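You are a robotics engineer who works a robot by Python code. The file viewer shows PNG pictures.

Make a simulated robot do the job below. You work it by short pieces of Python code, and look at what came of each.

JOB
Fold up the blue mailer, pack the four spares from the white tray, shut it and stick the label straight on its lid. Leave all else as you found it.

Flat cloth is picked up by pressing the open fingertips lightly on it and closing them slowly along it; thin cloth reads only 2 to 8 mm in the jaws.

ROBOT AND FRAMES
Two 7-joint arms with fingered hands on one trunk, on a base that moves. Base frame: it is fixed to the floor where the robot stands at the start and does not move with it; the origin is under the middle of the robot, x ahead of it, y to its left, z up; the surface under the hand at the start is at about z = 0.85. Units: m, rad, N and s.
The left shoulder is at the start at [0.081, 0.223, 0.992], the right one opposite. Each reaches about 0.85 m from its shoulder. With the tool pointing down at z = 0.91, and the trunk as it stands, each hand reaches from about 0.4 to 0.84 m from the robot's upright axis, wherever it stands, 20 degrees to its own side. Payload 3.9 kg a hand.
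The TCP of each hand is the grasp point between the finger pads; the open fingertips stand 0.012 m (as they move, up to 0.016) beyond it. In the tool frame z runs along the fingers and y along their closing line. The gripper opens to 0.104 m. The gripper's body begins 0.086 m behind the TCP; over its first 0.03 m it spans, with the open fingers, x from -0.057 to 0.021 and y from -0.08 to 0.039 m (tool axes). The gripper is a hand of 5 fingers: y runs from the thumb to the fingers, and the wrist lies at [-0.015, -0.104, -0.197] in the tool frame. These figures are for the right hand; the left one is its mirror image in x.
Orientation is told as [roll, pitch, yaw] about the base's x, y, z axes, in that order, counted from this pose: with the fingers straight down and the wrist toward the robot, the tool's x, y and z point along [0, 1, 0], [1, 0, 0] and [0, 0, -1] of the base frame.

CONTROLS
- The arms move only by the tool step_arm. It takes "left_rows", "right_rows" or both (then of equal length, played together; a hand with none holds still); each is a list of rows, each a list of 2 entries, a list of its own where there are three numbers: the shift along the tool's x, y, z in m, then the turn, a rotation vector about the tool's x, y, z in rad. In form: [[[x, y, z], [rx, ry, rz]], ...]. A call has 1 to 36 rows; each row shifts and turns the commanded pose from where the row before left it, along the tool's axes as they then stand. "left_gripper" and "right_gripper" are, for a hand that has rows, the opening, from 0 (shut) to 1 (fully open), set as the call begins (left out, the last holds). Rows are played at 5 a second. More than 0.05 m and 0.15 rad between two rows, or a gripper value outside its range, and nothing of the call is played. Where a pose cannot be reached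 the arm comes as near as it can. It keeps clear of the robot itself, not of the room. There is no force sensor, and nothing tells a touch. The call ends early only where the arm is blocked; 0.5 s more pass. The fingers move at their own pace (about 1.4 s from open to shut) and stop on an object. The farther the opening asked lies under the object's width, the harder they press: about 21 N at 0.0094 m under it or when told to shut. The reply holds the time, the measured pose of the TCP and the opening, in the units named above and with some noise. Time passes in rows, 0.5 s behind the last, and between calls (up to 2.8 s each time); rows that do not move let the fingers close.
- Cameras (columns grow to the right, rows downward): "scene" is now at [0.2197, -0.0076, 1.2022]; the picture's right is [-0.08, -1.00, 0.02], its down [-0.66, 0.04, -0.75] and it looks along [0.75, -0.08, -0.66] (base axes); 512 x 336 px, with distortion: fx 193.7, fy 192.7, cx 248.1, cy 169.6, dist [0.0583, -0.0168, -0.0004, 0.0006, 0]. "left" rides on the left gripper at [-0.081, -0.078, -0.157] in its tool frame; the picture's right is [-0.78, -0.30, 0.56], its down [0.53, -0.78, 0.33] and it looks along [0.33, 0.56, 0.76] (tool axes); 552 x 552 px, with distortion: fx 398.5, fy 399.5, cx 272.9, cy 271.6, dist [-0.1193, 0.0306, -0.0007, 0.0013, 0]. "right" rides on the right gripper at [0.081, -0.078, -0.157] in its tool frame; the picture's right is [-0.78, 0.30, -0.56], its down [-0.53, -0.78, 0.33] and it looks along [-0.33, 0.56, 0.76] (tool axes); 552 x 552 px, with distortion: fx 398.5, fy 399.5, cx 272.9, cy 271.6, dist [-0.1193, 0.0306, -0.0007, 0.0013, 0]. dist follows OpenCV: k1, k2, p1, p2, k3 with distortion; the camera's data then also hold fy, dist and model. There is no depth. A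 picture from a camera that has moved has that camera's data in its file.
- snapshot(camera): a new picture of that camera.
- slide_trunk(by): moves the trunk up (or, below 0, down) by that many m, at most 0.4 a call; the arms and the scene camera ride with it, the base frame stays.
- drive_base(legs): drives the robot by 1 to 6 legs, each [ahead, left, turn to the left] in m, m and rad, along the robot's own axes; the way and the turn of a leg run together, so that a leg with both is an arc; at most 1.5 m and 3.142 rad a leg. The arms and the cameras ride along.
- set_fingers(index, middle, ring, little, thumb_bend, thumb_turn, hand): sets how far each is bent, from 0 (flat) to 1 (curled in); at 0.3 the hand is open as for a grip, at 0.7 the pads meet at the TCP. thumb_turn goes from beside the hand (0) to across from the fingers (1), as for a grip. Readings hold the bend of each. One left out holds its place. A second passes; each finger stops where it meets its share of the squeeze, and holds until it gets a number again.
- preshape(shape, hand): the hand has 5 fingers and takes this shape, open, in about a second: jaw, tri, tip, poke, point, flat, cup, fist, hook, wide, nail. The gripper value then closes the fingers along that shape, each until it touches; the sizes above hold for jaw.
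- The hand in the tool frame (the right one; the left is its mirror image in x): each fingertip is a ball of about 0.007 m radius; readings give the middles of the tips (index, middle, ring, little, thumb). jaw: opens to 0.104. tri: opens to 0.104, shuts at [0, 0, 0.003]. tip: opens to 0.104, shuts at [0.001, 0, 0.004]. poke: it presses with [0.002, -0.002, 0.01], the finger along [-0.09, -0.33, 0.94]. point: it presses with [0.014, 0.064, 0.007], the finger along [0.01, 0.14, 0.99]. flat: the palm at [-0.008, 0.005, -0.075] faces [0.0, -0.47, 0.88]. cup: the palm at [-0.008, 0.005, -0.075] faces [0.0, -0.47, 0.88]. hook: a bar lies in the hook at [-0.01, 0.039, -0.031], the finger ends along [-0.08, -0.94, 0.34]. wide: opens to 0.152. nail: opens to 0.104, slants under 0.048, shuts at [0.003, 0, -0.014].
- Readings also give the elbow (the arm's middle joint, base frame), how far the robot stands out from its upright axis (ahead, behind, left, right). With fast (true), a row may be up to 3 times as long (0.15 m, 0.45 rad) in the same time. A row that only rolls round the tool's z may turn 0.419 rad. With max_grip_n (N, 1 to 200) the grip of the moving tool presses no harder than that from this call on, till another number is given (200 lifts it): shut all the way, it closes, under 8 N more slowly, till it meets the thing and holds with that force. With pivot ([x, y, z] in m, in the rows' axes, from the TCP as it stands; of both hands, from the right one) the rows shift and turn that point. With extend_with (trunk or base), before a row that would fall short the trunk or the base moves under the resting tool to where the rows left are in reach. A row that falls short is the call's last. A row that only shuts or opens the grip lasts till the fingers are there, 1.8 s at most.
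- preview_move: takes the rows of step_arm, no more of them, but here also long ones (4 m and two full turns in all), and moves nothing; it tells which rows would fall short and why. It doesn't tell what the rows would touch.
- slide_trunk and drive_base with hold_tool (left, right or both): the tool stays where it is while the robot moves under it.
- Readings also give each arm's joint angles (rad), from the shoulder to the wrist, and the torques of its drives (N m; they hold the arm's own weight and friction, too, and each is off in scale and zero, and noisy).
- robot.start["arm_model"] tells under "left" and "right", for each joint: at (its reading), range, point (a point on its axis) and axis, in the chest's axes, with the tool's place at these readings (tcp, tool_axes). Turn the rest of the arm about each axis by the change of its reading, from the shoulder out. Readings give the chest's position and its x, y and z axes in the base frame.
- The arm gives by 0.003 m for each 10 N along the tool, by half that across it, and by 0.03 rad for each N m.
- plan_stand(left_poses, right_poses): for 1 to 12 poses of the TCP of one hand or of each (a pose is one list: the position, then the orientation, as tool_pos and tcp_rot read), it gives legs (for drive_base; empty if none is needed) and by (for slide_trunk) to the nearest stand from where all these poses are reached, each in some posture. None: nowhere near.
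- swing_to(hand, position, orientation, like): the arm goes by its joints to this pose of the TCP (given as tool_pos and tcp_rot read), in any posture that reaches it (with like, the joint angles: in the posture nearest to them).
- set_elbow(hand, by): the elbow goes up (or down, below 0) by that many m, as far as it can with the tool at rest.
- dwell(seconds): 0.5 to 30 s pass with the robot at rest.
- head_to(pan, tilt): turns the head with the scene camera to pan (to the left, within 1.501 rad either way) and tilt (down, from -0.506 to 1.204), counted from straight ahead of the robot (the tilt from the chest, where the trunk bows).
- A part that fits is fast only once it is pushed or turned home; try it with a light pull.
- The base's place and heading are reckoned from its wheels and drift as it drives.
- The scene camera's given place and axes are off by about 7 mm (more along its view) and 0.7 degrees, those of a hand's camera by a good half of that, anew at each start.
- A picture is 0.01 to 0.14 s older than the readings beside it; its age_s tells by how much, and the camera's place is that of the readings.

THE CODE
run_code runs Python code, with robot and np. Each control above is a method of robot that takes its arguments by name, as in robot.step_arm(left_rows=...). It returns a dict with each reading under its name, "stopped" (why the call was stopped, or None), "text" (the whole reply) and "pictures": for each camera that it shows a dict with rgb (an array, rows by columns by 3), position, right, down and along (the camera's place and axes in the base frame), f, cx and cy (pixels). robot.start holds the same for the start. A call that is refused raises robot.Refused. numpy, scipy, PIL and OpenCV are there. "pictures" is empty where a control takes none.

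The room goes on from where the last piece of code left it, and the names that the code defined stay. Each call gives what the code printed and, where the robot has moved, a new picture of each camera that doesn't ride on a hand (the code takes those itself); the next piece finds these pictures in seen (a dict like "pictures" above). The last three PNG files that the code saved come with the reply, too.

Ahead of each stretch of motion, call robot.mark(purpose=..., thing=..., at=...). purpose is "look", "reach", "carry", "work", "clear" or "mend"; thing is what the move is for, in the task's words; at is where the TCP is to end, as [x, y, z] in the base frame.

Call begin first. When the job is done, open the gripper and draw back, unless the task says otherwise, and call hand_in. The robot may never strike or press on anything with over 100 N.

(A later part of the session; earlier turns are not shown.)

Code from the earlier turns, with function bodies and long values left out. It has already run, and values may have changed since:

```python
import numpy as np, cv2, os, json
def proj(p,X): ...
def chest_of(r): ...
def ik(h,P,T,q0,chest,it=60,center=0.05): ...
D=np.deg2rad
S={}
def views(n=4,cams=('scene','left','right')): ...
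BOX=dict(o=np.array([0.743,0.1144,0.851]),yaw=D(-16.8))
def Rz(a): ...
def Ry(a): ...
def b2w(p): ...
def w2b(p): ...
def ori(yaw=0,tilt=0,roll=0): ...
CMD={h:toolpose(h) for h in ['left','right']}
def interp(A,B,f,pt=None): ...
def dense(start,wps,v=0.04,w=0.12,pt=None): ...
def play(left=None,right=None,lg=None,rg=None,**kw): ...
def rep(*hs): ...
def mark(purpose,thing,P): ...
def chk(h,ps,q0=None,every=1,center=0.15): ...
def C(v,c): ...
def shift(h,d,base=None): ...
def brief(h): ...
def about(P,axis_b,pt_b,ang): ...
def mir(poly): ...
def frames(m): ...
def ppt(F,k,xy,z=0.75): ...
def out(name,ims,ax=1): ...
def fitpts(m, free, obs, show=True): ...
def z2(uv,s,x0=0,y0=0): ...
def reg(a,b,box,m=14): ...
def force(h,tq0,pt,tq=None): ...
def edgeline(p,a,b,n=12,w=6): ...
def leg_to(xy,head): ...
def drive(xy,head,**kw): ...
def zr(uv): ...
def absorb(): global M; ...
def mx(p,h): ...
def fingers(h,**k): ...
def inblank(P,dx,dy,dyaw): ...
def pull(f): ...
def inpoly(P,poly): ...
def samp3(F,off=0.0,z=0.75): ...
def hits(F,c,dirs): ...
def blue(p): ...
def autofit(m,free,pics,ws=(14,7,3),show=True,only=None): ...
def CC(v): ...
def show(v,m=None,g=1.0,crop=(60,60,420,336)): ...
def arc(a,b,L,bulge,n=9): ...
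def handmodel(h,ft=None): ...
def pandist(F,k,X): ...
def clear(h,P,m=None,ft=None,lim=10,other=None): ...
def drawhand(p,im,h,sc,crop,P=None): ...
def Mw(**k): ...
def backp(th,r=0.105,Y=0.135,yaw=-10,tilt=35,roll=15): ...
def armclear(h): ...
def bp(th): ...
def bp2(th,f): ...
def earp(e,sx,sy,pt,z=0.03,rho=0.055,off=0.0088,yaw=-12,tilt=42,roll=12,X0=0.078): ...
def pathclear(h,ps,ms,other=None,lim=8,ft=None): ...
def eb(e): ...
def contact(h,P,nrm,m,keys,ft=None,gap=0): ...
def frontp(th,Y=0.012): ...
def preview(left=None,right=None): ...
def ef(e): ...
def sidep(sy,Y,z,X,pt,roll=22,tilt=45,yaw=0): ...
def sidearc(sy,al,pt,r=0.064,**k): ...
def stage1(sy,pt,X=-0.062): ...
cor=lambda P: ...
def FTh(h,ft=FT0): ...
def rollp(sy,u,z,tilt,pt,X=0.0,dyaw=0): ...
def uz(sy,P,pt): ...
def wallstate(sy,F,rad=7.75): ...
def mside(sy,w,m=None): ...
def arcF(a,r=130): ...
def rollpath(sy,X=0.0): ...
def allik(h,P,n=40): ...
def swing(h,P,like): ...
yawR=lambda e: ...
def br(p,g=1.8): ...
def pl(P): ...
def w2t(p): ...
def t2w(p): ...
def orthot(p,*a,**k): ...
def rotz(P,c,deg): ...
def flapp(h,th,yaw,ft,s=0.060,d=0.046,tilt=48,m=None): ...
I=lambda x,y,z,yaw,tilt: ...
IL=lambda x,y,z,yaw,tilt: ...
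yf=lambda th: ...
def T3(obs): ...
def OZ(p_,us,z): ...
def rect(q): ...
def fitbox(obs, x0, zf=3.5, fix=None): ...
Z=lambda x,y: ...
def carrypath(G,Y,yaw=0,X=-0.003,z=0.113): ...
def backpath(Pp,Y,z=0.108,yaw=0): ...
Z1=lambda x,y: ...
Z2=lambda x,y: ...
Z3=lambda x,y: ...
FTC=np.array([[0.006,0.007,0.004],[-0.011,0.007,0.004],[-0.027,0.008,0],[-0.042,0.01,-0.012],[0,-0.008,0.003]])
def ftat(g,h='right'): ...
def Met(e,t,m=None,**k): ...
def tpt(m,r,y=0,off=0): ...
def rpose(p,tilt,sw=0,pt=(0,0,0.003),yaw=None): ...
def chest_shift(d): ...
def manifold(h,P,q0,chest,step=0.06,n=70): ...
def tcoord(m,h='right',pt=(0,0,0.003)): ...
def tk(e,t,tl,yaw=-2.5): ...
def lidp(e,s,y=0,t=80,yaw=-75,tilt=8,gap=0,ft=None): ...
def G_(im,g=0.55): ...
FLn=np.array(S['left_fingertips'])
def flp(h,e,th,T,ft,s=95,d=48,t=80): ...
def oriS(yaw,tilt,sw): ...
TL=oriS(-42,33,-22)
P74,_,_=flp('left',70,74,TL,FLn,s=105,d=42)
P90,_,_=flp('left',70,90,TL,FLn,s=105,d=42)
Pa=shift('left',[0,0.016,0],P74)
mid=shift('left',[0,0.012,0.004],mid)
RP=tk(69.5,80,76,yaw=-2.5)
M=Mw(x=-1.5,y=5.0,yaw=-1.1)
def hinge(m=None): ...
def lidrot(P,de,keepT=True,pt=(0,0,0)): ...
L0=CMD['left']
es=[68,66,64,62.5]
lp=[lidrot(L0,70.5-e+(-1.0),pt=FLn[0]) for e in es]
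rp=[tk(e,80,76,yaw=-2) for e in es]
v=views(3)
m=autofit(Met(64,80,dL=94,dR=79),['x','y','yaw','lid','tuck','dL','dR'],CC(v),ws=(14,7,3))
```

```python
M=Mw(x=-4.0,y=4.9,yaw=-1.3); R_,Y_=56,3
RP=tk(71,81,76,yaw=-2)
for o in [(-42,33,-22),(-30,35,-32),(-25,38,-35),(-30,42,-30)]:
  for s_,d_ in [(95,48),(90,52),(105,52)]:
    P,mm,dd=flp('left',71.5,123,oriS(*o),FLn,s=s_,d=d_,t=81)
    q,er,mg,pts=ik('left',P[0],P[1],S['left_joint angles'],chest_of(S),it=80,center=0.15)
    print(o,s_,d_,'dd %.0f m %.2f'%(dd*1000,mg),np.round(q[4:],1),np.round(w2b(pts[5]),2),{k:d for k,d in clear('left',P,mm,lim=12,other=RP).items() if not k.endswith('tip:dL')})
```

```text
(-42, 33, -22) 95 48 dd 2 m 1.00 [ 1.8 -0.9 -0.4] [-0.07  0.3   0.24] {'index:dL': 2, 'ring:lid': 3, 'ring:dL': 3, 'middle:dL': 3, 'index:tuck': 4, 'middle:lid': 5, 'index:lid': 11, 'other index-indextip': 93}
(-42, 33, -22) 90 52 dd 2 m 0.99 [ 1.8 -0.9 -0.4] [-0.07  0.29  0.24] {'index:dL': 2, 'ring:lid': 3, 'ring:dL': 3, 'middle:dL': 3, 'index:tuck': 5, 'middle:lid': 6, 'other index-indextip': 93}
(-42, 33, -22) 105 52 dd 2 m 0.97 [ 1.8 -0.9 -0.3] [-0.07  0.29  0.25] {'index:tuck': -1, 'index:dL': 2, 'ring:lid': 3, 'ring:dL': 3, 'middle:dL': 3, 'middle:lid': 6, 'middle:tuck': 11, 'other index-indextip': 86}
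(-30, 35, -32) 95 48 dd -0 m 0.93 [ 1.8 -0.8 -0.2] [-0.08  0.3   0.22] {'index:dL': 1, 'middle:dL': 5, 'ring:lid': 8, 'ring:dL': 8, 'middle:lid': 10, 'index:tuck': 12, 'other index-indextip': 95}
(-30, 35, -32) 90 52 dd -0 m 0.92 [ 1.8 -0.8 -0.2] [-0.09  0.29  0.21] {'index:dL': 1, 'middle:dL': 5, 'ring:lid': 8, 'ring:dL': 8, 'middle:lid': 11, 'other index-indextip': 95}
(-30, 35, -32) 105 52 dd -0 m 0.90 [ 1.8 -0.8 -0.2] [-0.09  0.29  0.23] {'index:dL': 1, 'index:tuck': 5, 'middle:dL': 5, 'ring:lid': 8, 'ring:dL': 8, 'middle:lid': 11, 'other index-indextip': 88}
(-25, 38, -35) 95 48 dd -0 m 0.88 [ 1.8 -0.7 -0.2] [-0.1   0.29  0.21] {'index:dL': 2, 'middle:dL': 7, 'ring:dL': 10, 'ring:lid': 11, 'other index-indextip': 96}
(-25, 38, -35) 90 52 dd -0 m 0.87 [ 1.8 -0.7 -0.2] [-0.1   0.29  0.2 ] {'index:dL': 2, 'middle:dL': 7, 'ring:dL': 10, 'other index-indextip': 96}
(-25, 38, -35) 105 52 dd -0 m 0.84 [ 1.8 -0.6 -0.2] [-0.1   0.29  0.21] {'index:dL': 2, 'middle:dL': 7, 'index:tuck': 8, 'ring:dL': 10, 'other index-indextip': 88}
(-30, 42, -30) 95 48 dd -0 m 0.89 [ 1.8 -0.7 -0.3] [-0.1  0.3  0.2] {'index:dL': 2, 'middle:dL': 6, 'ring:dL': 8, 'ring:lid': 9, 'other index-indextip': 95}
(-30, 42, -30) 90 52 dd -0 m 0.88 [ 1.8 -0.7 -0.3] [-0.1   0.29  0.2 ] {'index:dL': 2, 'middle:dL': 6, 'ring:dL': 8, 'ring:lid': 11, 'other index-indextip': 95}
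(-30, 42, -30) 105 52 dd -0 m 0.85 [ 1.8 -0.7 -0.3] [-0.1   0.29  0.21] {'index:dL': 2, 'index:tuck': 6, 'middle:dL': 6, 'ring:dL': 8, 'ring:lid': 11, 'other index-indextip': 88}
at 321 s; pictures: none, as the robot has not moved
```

```python
TL2=oriS(-34,35,-28)
def Tmix(A,B,f): return interp((np.zeros(3),A),(np.zeros(3),B),f)[1]
lp=[flp('left',e,th,Tmix(TL,TL2,f),FLn,s=102,d=44,t=81)[0] for e,th,f in [(67,91,0.15),(70,93,0.3),(71.5,98,0.5),(71.5,104,0.7),(71.5,110,0.9),(71.5,115,1),(71.5,120,1)]]
rp=[tk(66,80,76,yaw=-2),tk(69,81,76,yaw=-2),tk(70.5,81,76,yaw=-2)]
print([np.round(w2b(P[0])*1000,1) for P in lp]); print([np.round(w2b(P[0])*1000,1) for P in rp])
mark('mend','left dust flap of the lid',lp[-1])
play(left=lp,right=rp)
rep()
v=views(2)
m=autofit(Met(71.5,81,dL=122,dR=77),['x','y','yaw','lid','tuck','dL','dR'],CC(v),ws=(14,7,3)); show(v,m); print(180-m['B']-m['lid'],tcoord(m))
```

```text
[array([  2.8, 132.3, 152. ]), array([  6.6, 130.7, 155.9]), array([  8.3, 126.8, 157.6]), array([  8.2, 122.1, 157.5]), array([  8.6, 117.5, 157.5]), array([  9.3, 113.7, 157.7]), array([ 10.4, 110. , 158.1])]
[array([-43.1,   7.9, 205. ]), array([-36. ,   7.7, 210. ]), array([-32.5,   7.7, 212.9])]
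left err [-1.1  0.7 -0.2] [-0.08 -0.09  0.22] tcp [  9.3 110.7 157.9] w 0.0 bend [0.71, 0.72, 0.71, 0.71, 0.73, 1.0]
   tips [[5.6, 101.9, 158.9], [19.1, 115.5, 151.6], [30.8, 124.9, 149.2], [41.0, 141.5, 152.7], [9.6, 111.8, 156.6]]
   q [1.382, 0.913, -1.215, 1.585, 2.239, -0.541, -0.461] tq [11.84, 0.73, 10.55, 2.78, 0.91, 0.59, 0.16]
right err [ 0.  -0.2  3.2] [-0.22 -0.77 -0.42] tcp [-32.5   7.5 216.1] w 0.0 bend [0.7, 0.69, 0.7, 0.71, 0.7, 1.0]
   tips [[-28.6, 12.4, 220.6], [-23.4, -2.1, 220.6], [-23.6, -18.9, 222.1], [-33.3, -36.6, 221.2], [-31.4, 6.4, 209.3]]
   q [1.583, 0.412, -1.824, 2.079, -0.639, -1.606, 1.861] tq [10.63, -0.58, 5.02, -0.64, -0.05, -0.1, -0.28]
{'x': 1.2, 'y': 2.7, 'yaw': -2.8, 'lid': 23.1, 'tuck': 75.7, 'dL': 103.6, 'dR': 74.8} n [226, 37, 385] med 0.34
67.9436701888549 [54.   4.1 -2.8]
at 323 s; pictures: scene, a.png, b.png
```

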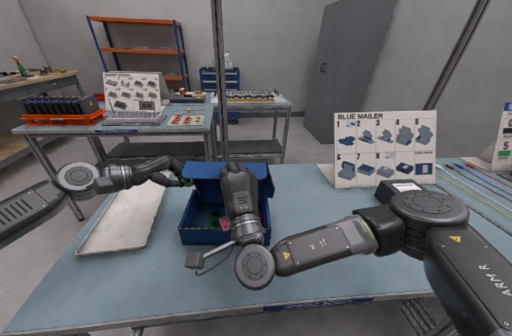

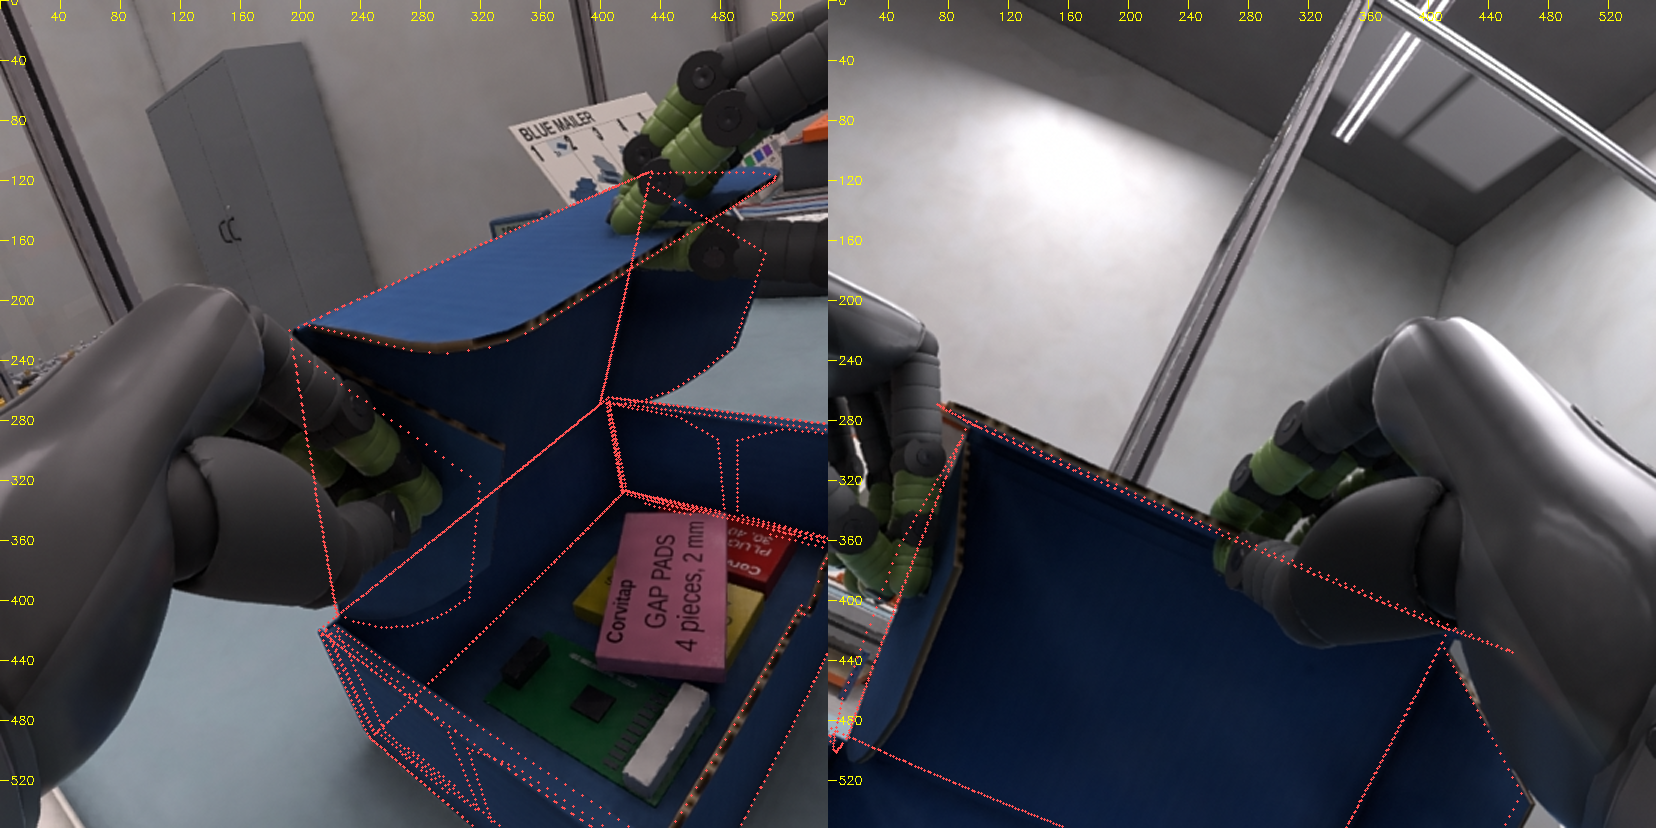

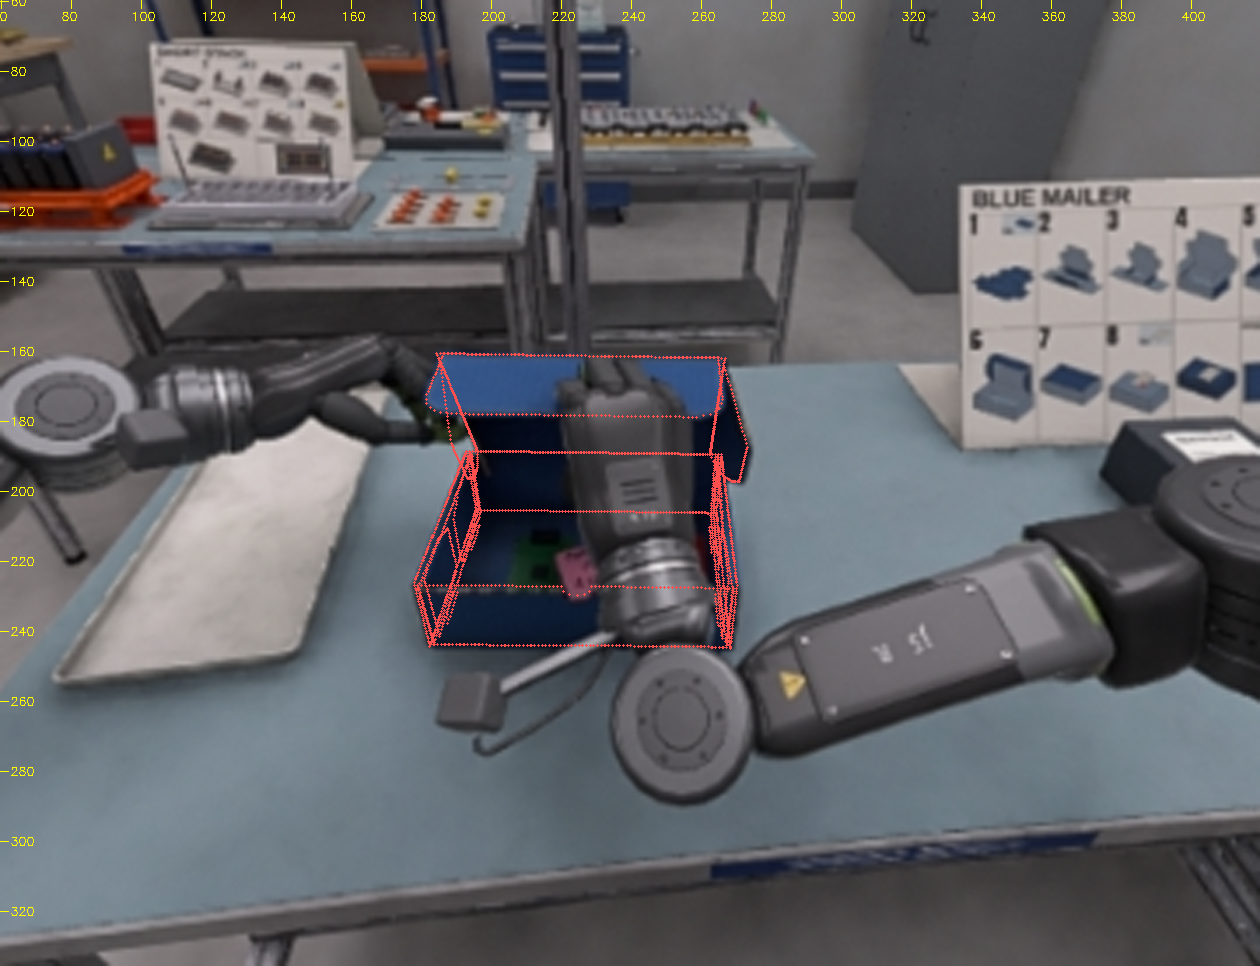

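```python
uL=np.array([505,447])/1.5; uR=np.array([134,567])/1.5
X,e_=T3([(C(v,'left'),uL),(C(v,'right'),uR)]); print(X,e_)
for th in (105,110,115,120,125,130):
    mm=dict(m); mm['dL']=th; c=ppt(frames(mm),'dL',[280,178.3]); print(th,np.round(c*1000,1),np.round(proj(C(v,'left'),b2w(c))*1.5),np.round(proj(C(v,'right'),b2w(c))*1.5))
```

```text
[-14.1  81.3 169. ] [0.0008, 0.0008]
105 [[-18.9  99.3 168.3]] [[482. 479.]] [[ 76. 547.]]
110 [[-17.6  93.7 168.9]] [[489. 467.]] [[ 94. 552.]]
115 [[-15.8  88.3 169.7]] [[495. 454.]] [[112. 557.]]
120 [[-13.6  83.1 170.7]] [[499. 442.]] [[130. 561.]]
125 [[-11.   78.1 171.9]] [[501. 430.]] [[147. 564.]]
130 [[ -8.   73.4 173.2]] [[502. 419.]] [[163. 567.]]
at 323 s; pictures: none, as the robot has not moved
```

```python
M=Mw(x=1.0,y=2.7,yaw=-2.7)
L1=CMD['left']; L2=shift('left',[0.0025,-0.0035,0.001],L1)
back=[shift('left',[-0.001,0.012,0],L1),shift('left',[-0.001,0.028,0],L1),shift('left',[0.002,0.045,0.003],L1)]
back[-1]=(back[-1][0],TL)
play(left=[L2]*6+back)
rep()
v=views(3)
m=autofit(Met(69,77,dL=85,dR=76),['x','y','yaw','lid','tuck','dL','dR'],CC(v),ws=(14,7,3)); show(v,m); print(180-m['B']-m['lid'],tcoord(m))
```

```text
left err [-0.5 -1.4 -0.2] [0.11 0.13 0.03] tcp [ 11.9 153.7 160.9] w 0.0 bend [0.7, 0.72, 0.71, 0.71, 0.74, 1.0]
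   tips [[7.4, 145.1, 161.0], [22.2, 158.1, 155.3], [34.7, 166.7, 154.0], [46.2, 182.0, 159.1], [12.4, 154.8, 159.7]]
   q [1.405, 0.925, -1.161, 1.457, 2.304, -0.771, -0.623] tq [11.93, 3.74, 9.09, 1.7, 0.65, 0.45, 0.06]
right err [-1.7 -2.2  3.8] [-0.3  -0.54 -0.46] tcp [-34.2   5.4 216.7] w 0.0 bend [0.7, 0.69, 0.7, 0.71, 0.7, 1.0]
   tips [[-30.3, 10.3, 221.1], [-25.1, -4.1, 221.1], [-25.4, -20.9, 222.7], [-33.6, -38.0, 220.9], [-33.8, 3.4, 208.8]]
   q [1.602, 0.407, -1.833, 2.082, -0.623, -1.618, 1.864] tq [11.42, -0.93, 5.11, 0.29, -0.43, 0.41, -0.19]
{'x': 1.3, 'y': 0.3, 'yaw': -4.3, 'lid': 23.3, 'tuck': 76.3, 'dL': 87.9, 'dR': 76.4} n [307, 98, 392] med 0.32
67.66072464522718 [55.   3.4 -4.7]
at 326 s; pictures: scene, a.png, b.png
```

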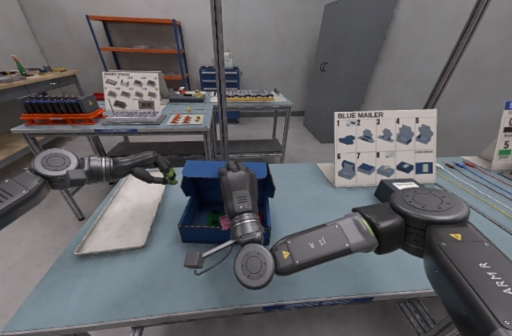

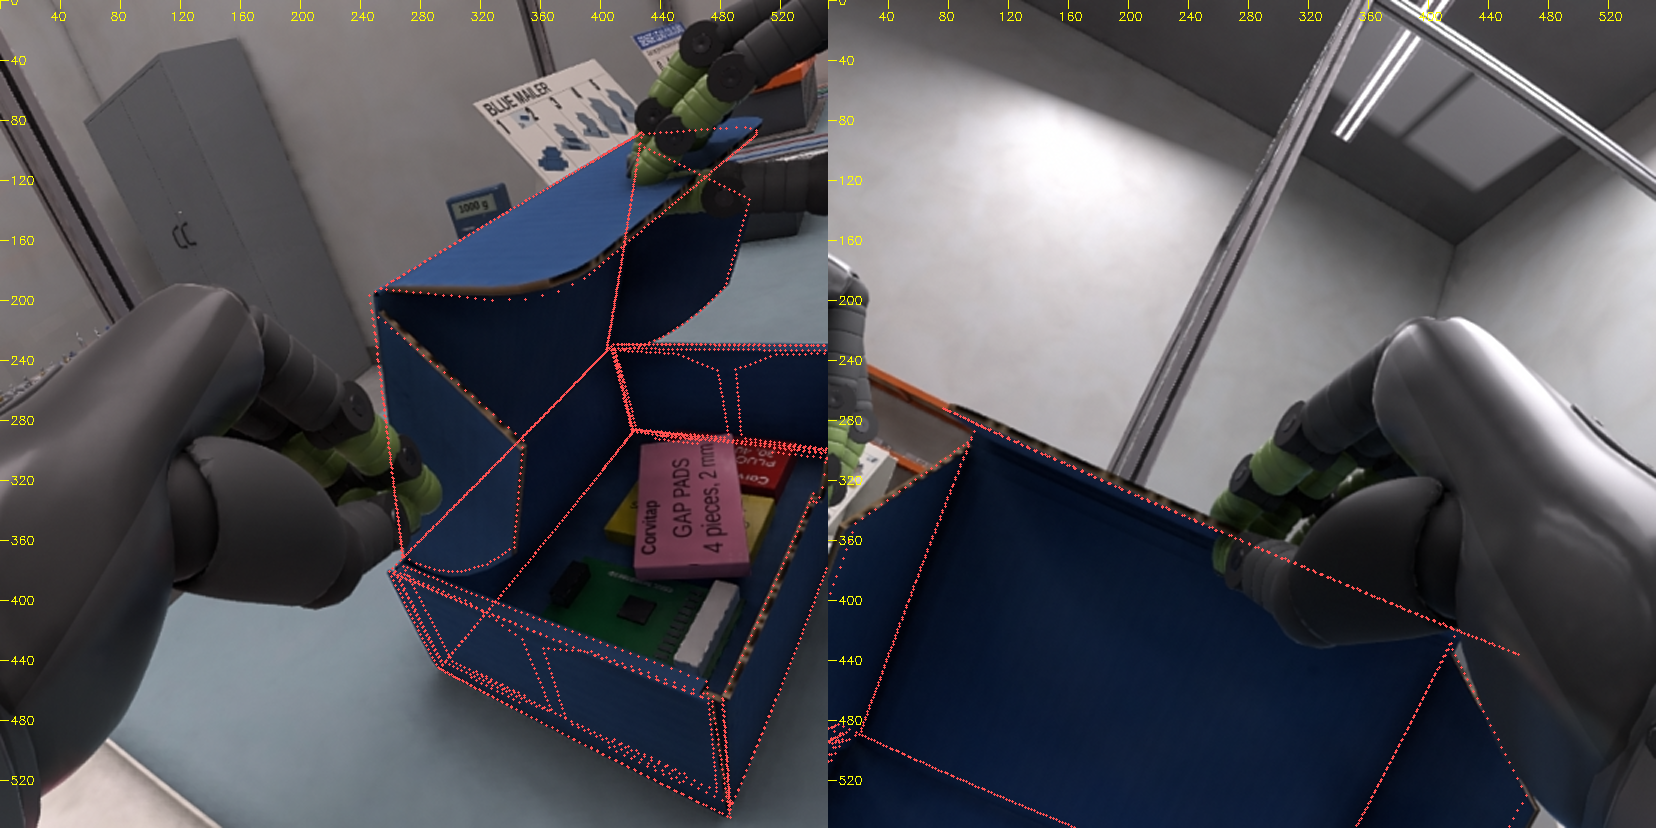

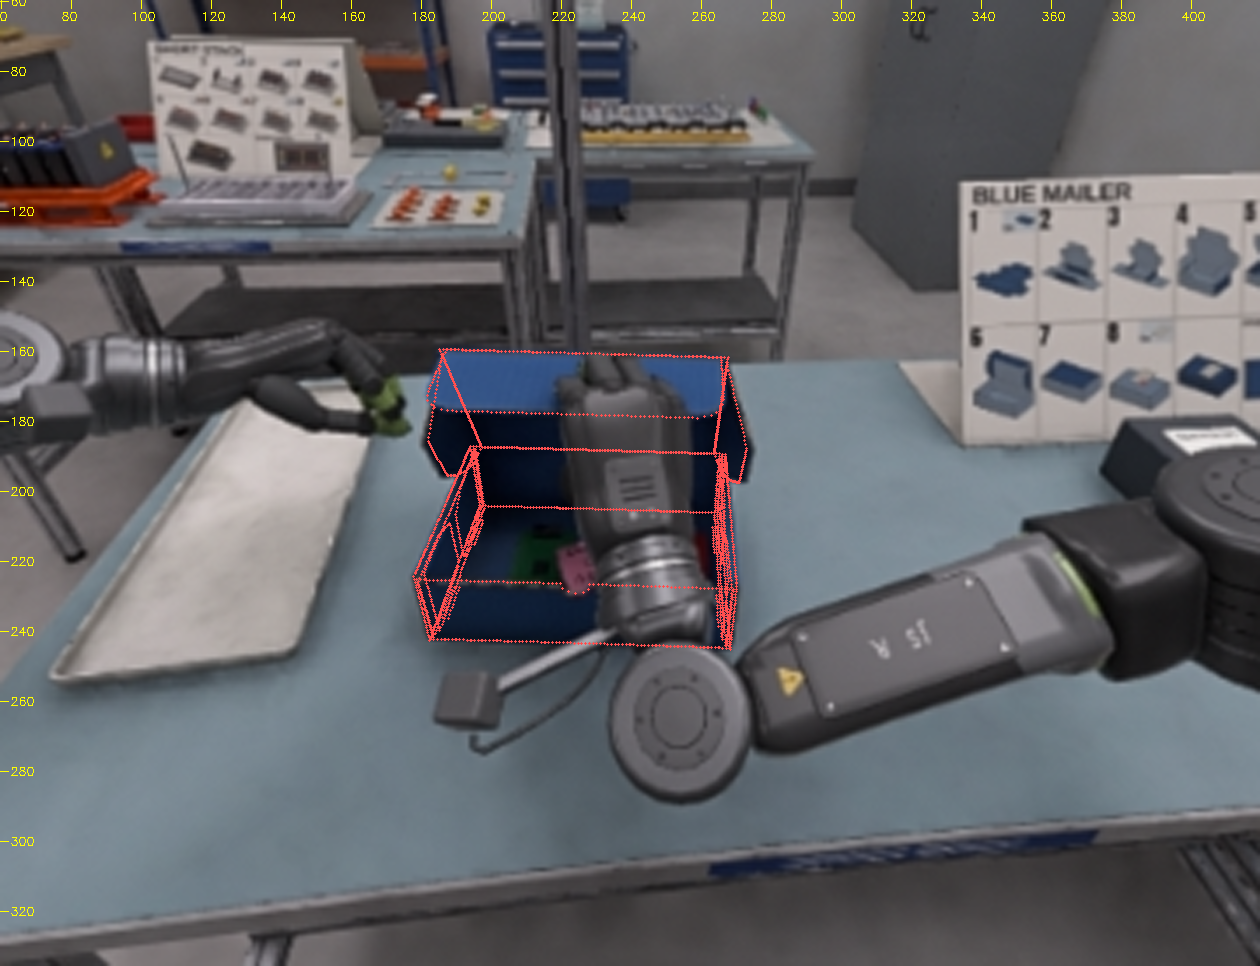

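```python
M=Mw(x=1.3,y=0.8,yaw=-4.2,dL=87,dR=76)
def Met(e,t,m=None,**k):
    m=dict(m or M); m['lid']=180-e-m['B']; m['tuck']=t; m.update(k); return m
PL,_=lidp(68.5,105,t=76,gap=0.002,yaw=-78,tilt=8); print(np.round(w2b(PL[0])*1000,1))
L0=CMD['left']
wp=[(b2w([0.05,0.168,0.178]),Tmix(TL,PL[1],0.5)),(b2w([0.082,0.135,0.195]),Tmix(TL,PL[1],0.9)),(b2w([0.078,0.07,0.197]),PL[1]),shift('left',[0.01,0.012,0.006],PL),PL]
lp=dense(L0,wp,0.03,0.12); print(len(lp),pathclear('left',lp,Met(68.5,76),lim=16,other=CMD['right'])); chk('left',lp,every=3)
for o in [(42,33,22),(15,42,22),(0,45,30),(5,45,35),(10,35,28)]:
    T=oriS(*o); s='%s '%(o,)
    for e,th in [(70,90),(50,90)]:
        P,mm,dd=flp('right',e,th,T,FTC,s=105,d=40,t=63)
        q,er,mg,pts=ik('right',P[0],P[1],S['right_joint angles'],chest_of(S),it=80,center=0.15)
        s+='\n    %s dd %.0f m %.2f q567 %s wr %s %s'%((e,th),dd*1000,mg,np.round(q[4:],1),np.round(w2b(pts[5]),2),{k:d for k,d in clear('right',P,mm,ft=FTC,lim=16).items() if k!='indextip:dR'})
    print(s)
```

```text
[ 59.    2.6 181.1]
13 {'indextip:lid': (2, 12), 'index:lid': (6, 12), 'thumb:lid': (6, 12), 'thumbtip:lid': (9, 12), 'thumb:tuck': (9, 12), 'other': (61, 12, 'other thumb-indextip')}
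0 [ 1.3   0.8  -0.89  1.33  2.08 -1.   -0.6 ] e 0.0000 m 0.78 elbow [-0.33  0.42  0.18] wrist [-0.05  0.34  0.27]
3 [ 1.43  0.56 -0.73  0.98  1.83 -1.41 -0.78] e 0.0000 m 0.60 elbow [-0.27  0.36  0.2 ] wrist [0.01 0.34 0.32]
6 [ 1.72  0.26 -0.87  0.45  1.72 -1.59 -1.11] e 0.0000 m 0.41 elbow [-0.23  0.27  0.28] wrist [0.06 0.28 0.37]
9 [ 1.72  0.17 -0.92  0.51  1.7  -1.55 -1.03] e 0.0000 m 0.46 elbow [-0.22  0.24  0.28] wrist [0.07 0.2  0.38]
12 [ 1.65  0.17 -0.98  0.76  1.71 -1.43 -0.84] e 0.0000 m 0.57 elbow [-0.22  0.24  0.26] wrist [0.05 0.13 0.36]
(42, 33, 22) 
    (70, 90) dd -1 m 0.55 q567 [-0.2  0.3  2.2] wr [-0.08 -0.32  0.25] {'index:dR': 0, 'middletip:dR': 8, 'middle:dR': 9, 'thumbtip:dR': 10}
    (50, 90) dd -1 m 0.55 q567 [-0.2  0.2  2.1] wr [-0.1  -0.31  0.22] {'index:dR': 0, 'middletip:dR': 8, 'middle:dR': 9, 'index:lid': 10, 'thumbtip:dR': 10, 'middle:lid': 15}
(15, 42, 22) 
    (70, 90) dd -1 m 0.42 q567 [ 0.2 -0.6  1.5] wr [-0.17 -0.26  0.22] {'index:dR': 2, 'thumbtip:dR': 7, 'thumb:dR': 12, 'middletip:dR': 13}
    (50, 90) dd -1 m 0.34 q567 [ 0.1 -0.6  1.6] wr [-0.2  -0.26  0.19] {'index:dR': 2, 'thumbtip:dR': 7, 'thumb:dR': 12, 'middletip:dR': 13}
(0, 45, 30) 
    (70, 90) dd -1 m 0.34 q567 [-0.  -0.8  1.7] wr [-0.19 -0.24  0.2 ] {'index:dR': 3, 'thumbtip:dR': 4, 'thumb:dR': 8, 'middletip:dR': 14}
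    (50, 90) dd -1 m 0.28 q567 [-0.2 -0.8  1.8] wr [-0.22 -0.24  0.17] {'index:dR': 3, 'thumbtip:dR': 4, 'thumb:dR': 8, 'middletip:dR': 14}
(5, 45, 35) 
    (70, 90) dd -1 m 0.42 q567 [-0.  -0.5  1.7] wr [-0.17 -0.27  0.19] {'index:dR': 4, 'thumbtip:dR': 5, 'thumb:dR': 10, 'middletip:dR': 12}
    (50, 90) dd -1 m 0.35 q567 [-0.2 -0.5  1.8] wr [-0.2  -0.26  0.16] {'index:dR': 4, 'thumbtip:dR': 5, 'thumb:dR': 10, 'middletip:dR': 12}
(10, 35, 28) 
    (70, 90) dd -1 m 0.43 q567 [ 0.5 -0.6  1.5] wr [-0.17 -0.26  0.24] {'index:dR': 3, 'thumbtip:dR': 6, 'thumb:dR': 11, 'middletip:dR': 13}
    (50, 90) dd -1 m 0.35 q567 [ 0.3 -0.6  1.6] wr [-0.19 -0.26  0.21] {'index:dR': 3, 'thumbtip:dR': 6, 'thumb:dR': 11, 'middletip:dR': 13}
at 326 s; pictures: none, as the robot has not moved
```

```python
mark('reach','lid of the mailer',PL)
play(left=lp)
rep('left')
v=views(2)
m=autofit(Met(68.5,76),['x','y','yaw','lid','tuck','dL','dR'],CC(v),ws=(14,7,3)); show(v,m); print(180-m['B']-m['lid'],tcoord(m))
TR=oriS(-2,45,26)
Pf,_,_=flp('right',70,76,TR,FTC,s=105,d=40,t=63); Pa=shift('right',[0,-0.014,0],Pf)
R1=CMD['right']
def along(P,d): return P[0]+P[1]@np.array(d,float),P[1]
wp=[along(R1,[0,0,-0.02]),along(R1,[0,0,-0.042]),(b2w([-0.088,-0.06,0.21]),Tmix(R1[1],TR,0.35)),(b2w([-0.075,-0.135,0.185]),Tmix(R1[1],TR,0.75)),(b2w([-0.04,-0.158,0.168]),TR),Pa]
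rp=dense(R1,wp,0.035,0.12); print(len(rp),np.round(w2b(Pa[0])*1000,1))
print(pathclear('right',rp[:3],Met(70,63),lim=14,ft=ftat(0.3),other=CMD['left'])); print(pathclear('right',rp[2:],Met(70,63),lim=20,ft=ftat(0.1))); chk('right',rp,every=3)
```

```text
left err [-1.1 -1.6  0.5] [ 0.07 -0.45  0.06] tcp [ 57.9   0.9 181.6] w 0.0 bend [0.7, 0.72, 0.71, 0.71, 0.74, 1.0]
   tips [[50.4, -3.4, 177.3], [70.1, 2.2, 179.0], [84.9, 3.5, 182.1], [100.1, 7.0, 194.3], [58.8, 1.1, 181.2]]
   q [1.747, 0.23, -1.314, 0.803, 2.014, -1.285, -0.859] tq [15.33, 0.2, 6.9, 0.47, 0.82, 0.45, 0.06]
{'x': 2.2, 'y': -0.8, 'yaw': -4.3, 'lid': 23.4, 'tuck': 75.2, 'dL': 84.2, 'dR': 75.3} n [93, 54, 399] med 0.32
67.55661885590683 [55.9  4.4 -3.6]
11 [  -4.1 -148.8  158.4]
{'middletip:tuck': (0, 0), 'ringtip:tuck': (1, 0), 'indextip:tuck': (1, 0), 'littletip:tuck': (3, 0), 'middle:tuck': (7, 0), 'ring:tuck': (8, 0), 'index:tuck': (11, 0), 'little:tuck': (11, 0), 'other': (70, 0, 'other indextip-thumb')}
{'thumbtip:dR': (13, 8), 'indextip:dR': (14, 8), 'thumb:dR': (14, 8), 'ringtip:tuck': (17, 0), 'index:dR': (18, 8), 'middletip:tuck': (19, 0)}
0 [ 1.26  0.45 -1.52  2.13 -0.78 -1.44  1.62] e 0.0000 m 0.38 elbow [-0.23 -0.37  0.14] wrist [-0.26 -0.07  0.16]
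3 [ 0.84  0.56 -1.04  2.41 -0.59 -1.25  1.29] e 0.0000 m 0.10 elbow [-0.31 -0.41  0.06] wrist [-0.3  -0.14  0.19]
6 [ 0.7   0.83 -0.73  2.46 -0.16 -1.08  1.32] e 0.0000 m 0.05 elbow [-0.36 -0.48  0.08] wrist [-0.28 -0.22  0.21]
9 [ 0.75  0.85 -0.67  2.27  0.1  -0.92  1.26] e 0.0000 m 0.25 elbow [-0.36 -0.49  0.09] wrist [-0.22 -0.25  0.21]
10 [ 0.76  0.81 -0.68  2.2   0.1  -0.89  1.23] e 0.0000 m 0.32 elbow [-0.35 -0.48  0.09] wrist [-0.2  -0.24  0.21]
at 329 s; pictures: scene, a.png, b.png
```

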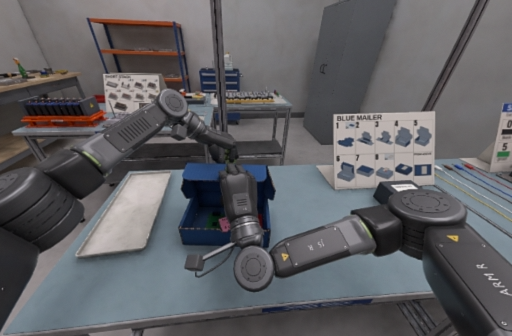

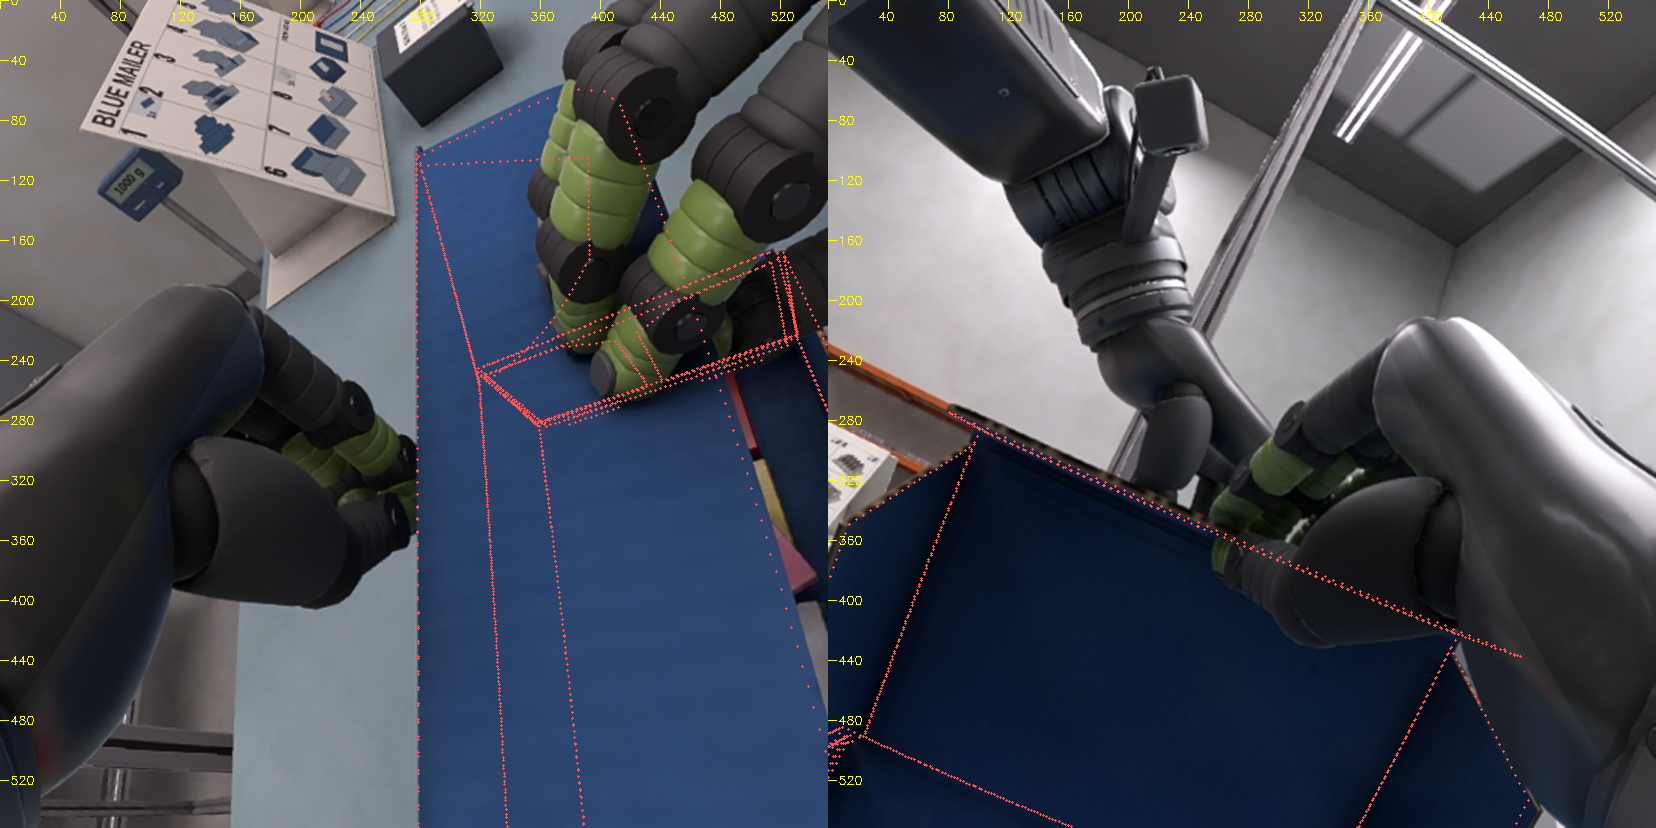

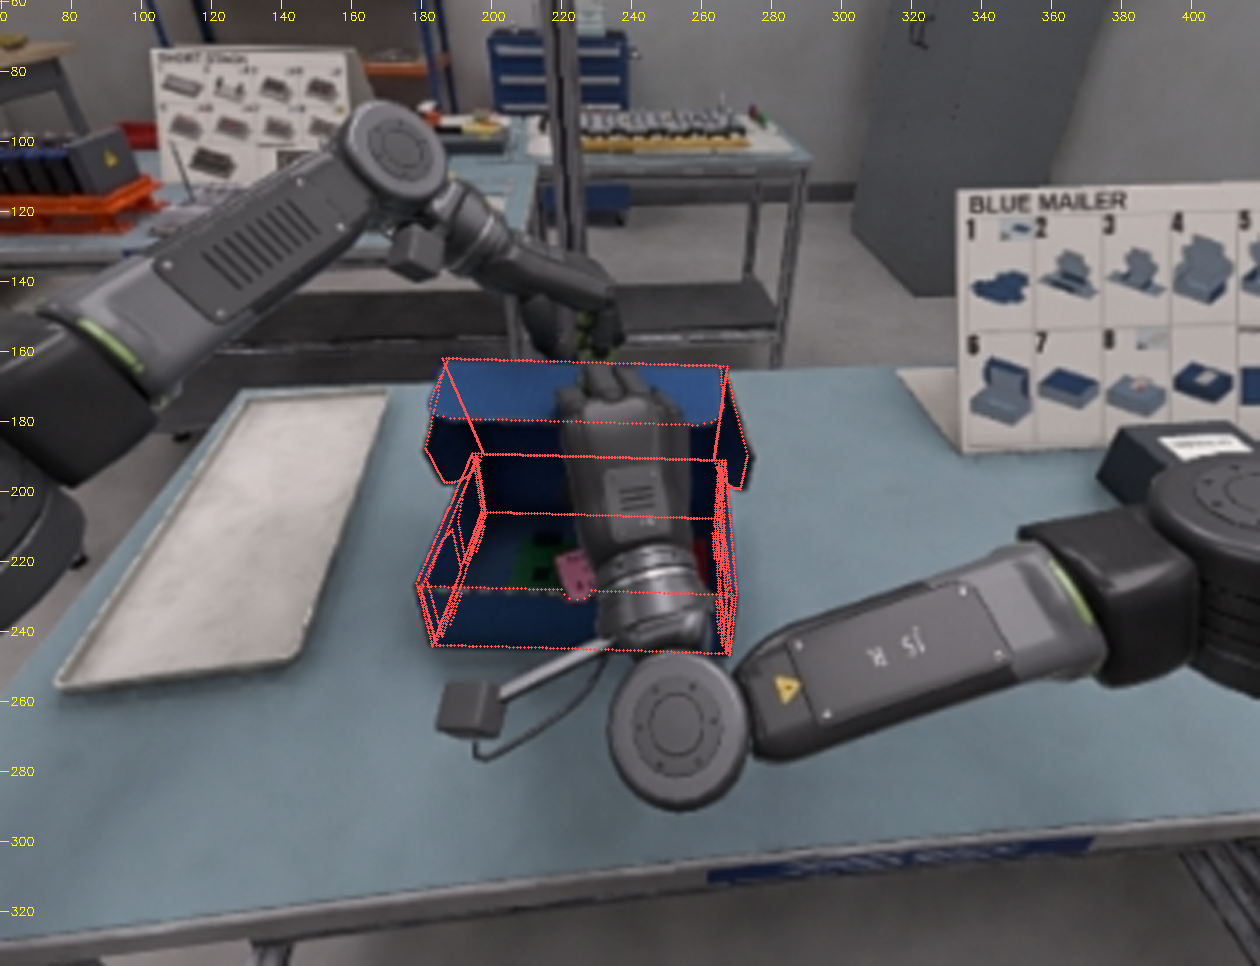

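```python
Ro=shift('right',[0,0,0.012],R1)
wp=[along(Ro,[0,0,-0.018]),along(Ro,[0,0,-0.038]),(b2w([-0.076,-0.06,0.214]),Tmix(R1[1],TR,0.3)),(b2w([-0.066,-0.135,0.178]),Tmix(R1[1],TR,0.6)),(b2w([-0.036,-0.16,0.163]),Tmix(R1[1],TR,0.9)),Pa]
rp=dense(Ro,wp,0.035,0.12); print(len(rp))
for t_ in (55,65): print(pathclear('right',rp[1:],Met(69.5,t_),lim=20,ft=ftat(0.15)))
chk('right',rp,every=2); preview(right=[Ro]+rp)
```

```text
10
{'ringtip:tuck': (8, 1), 'middletip:tuck': (10, 1), 'indextip:dR': (13, 6), 'thumbtip:dR': (13, 8), 'littletip:tuck': (14, 1), 'ring:tuck': (14, 1), 'thumb:dR': (14, 8), 'indextip:tuck': (16, 1), 'middle:tuck': (17, 1), 'index:dR': (18, 8)}
{'ringtip:tuck': (7, 2), 'middletip:tuck': (9, 2), 'ring:tuck': (13, 2), 'middle:tuck': (13, 3), 'indextip:dR': (13, 6), 'thumbtip:dR': (13, 8), 'indextip:tuck': (14, 3), 'thumb:dR': (14, 8), 'littletip:tuck': (15, 1), 'index:tuck': (15, 3), 'index:dR': (18, 8), 'thumbtip:tuck': (20, 0)}
0 [ 1.29  0.45 -1.51  2.13 -0.74 -1.45  1.61] e 0.0000 m 0.38 elbow [-0.23 -0.37  0.15] wrist [-0.25 -0.07  0.17]
2 [ 0.96  0.5  -1.17  2.29 -0.72 -1.28  1.36] e 0.0000 m 0.22 elbow [-0.28 -0.39  0.07] wrist [-0.28 -0.1   0.18]
4 [ 0.79  0.65 -0.95  2.4  -0.52 -1.15  1.33] e 0.0000 m 0.11 elbow [-0.33 -0.43  0.06] wrist [-0.28 -0.16  0.19]
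6 [ 0.67  0.83 -0.78  2.42 -0.34 -1.01  1.38] e 0.0000 m 0.09 elbow [-0.37 -0.48  0.07] wrist [-0.27 -0.22  0.18]
8 [ 0.71  0.91 -0.7   2.32 -0.02 -0.91  1.35] e 0.0000 m 0.19 elbow [-0.37 -0.5   0.1 ] wrist [-0.24 -0.25  0.2 ]
9 [ 0.8   0.83 -0.73  2.2   0.08 -0.89  1.28] e 0.0000 m 0.32 elbow [-0.35 -0.48  0.09] wrist [-0.2  -0.24  0.21]
every row is in reach
at 329 s; pictures: scene
```

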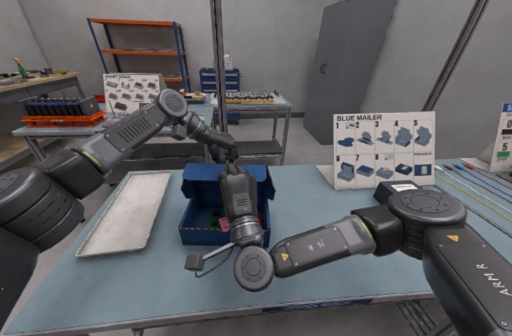

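```python
wp[2]=(b2w([-0.082,-0.06,0.214]),wp[2][1]); wp[1]=along(Ro,[0,0,-0.042])
rp=dense(Ro,wp,0.035,0.12)
mark('clear','tuck flap of the lid',wp[1])
play(right=[shift('right',[0,0,0.004],R1),shift('right',[0,0,0.009],R1),Ro]+rp[:2],rg=0.35)
v=views(2)
m=autofit(Met(70,62),['x','y','yaw','lid','tuck','dL','dR'],CC(v),ws=(20,14,7,3)); show(v,m); print(180-m['B']-m['lid']); rep()
```

```text
{'x': 1.7, 'y': -0.7, 'yaw': -4.5, 'lid': 21.5, 'tuck': 66.3, 'dL': 86.7, 'dR': 74.8} n [134, 67, 336] med 0.32
69.47857687362082
left err [ 0.5 -2.3 -0.3] [-0.01 -0.35  0.04] tcp [ 59.5   0.2 180.8] w 0.0 bend [0.7, 0.72, 0.71, 0.71, 0.74, 1.0]
   tips [[52.1, -4.1, 176.5], [71.7, 1.5, 178.1], [86.6, 2.7, 181.2], [101.8, 6.3, 193.4], [60.5, 0.4, 180.4]]
   q [1.745, 0.229, -1.312, 0.799, 2.014, -1.285, -0.862] tq [15.02, 0.58, 5.84, 1.52, 0.8, 0.17, 0.08]
right err [-0.9 -1.7  0.2] [-0.02 -0.03 -0.09] tcp [-72.6  -5.7 234.7] w 0.0366 bend [0.56, 0.56, 0.56, 0.56, 0.56, 1.0]
   tips [[-65.0, 1.2, 258.6], [-59.8, -15.4, 257.3], [-58.2, -31.2, 258.1], [-66.0, -49.9, 261.7], [-76.2, -4.6, 208.6]]
   q [1.606, 0.429, -1.819, 2.234, -0.613, -1.707, 1.787] tq [11.89, -0.75, 6.49, -0.04, -1.31, -0.18, -0.4]
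at 331 s; pictures: scene, a.png, b.png
```

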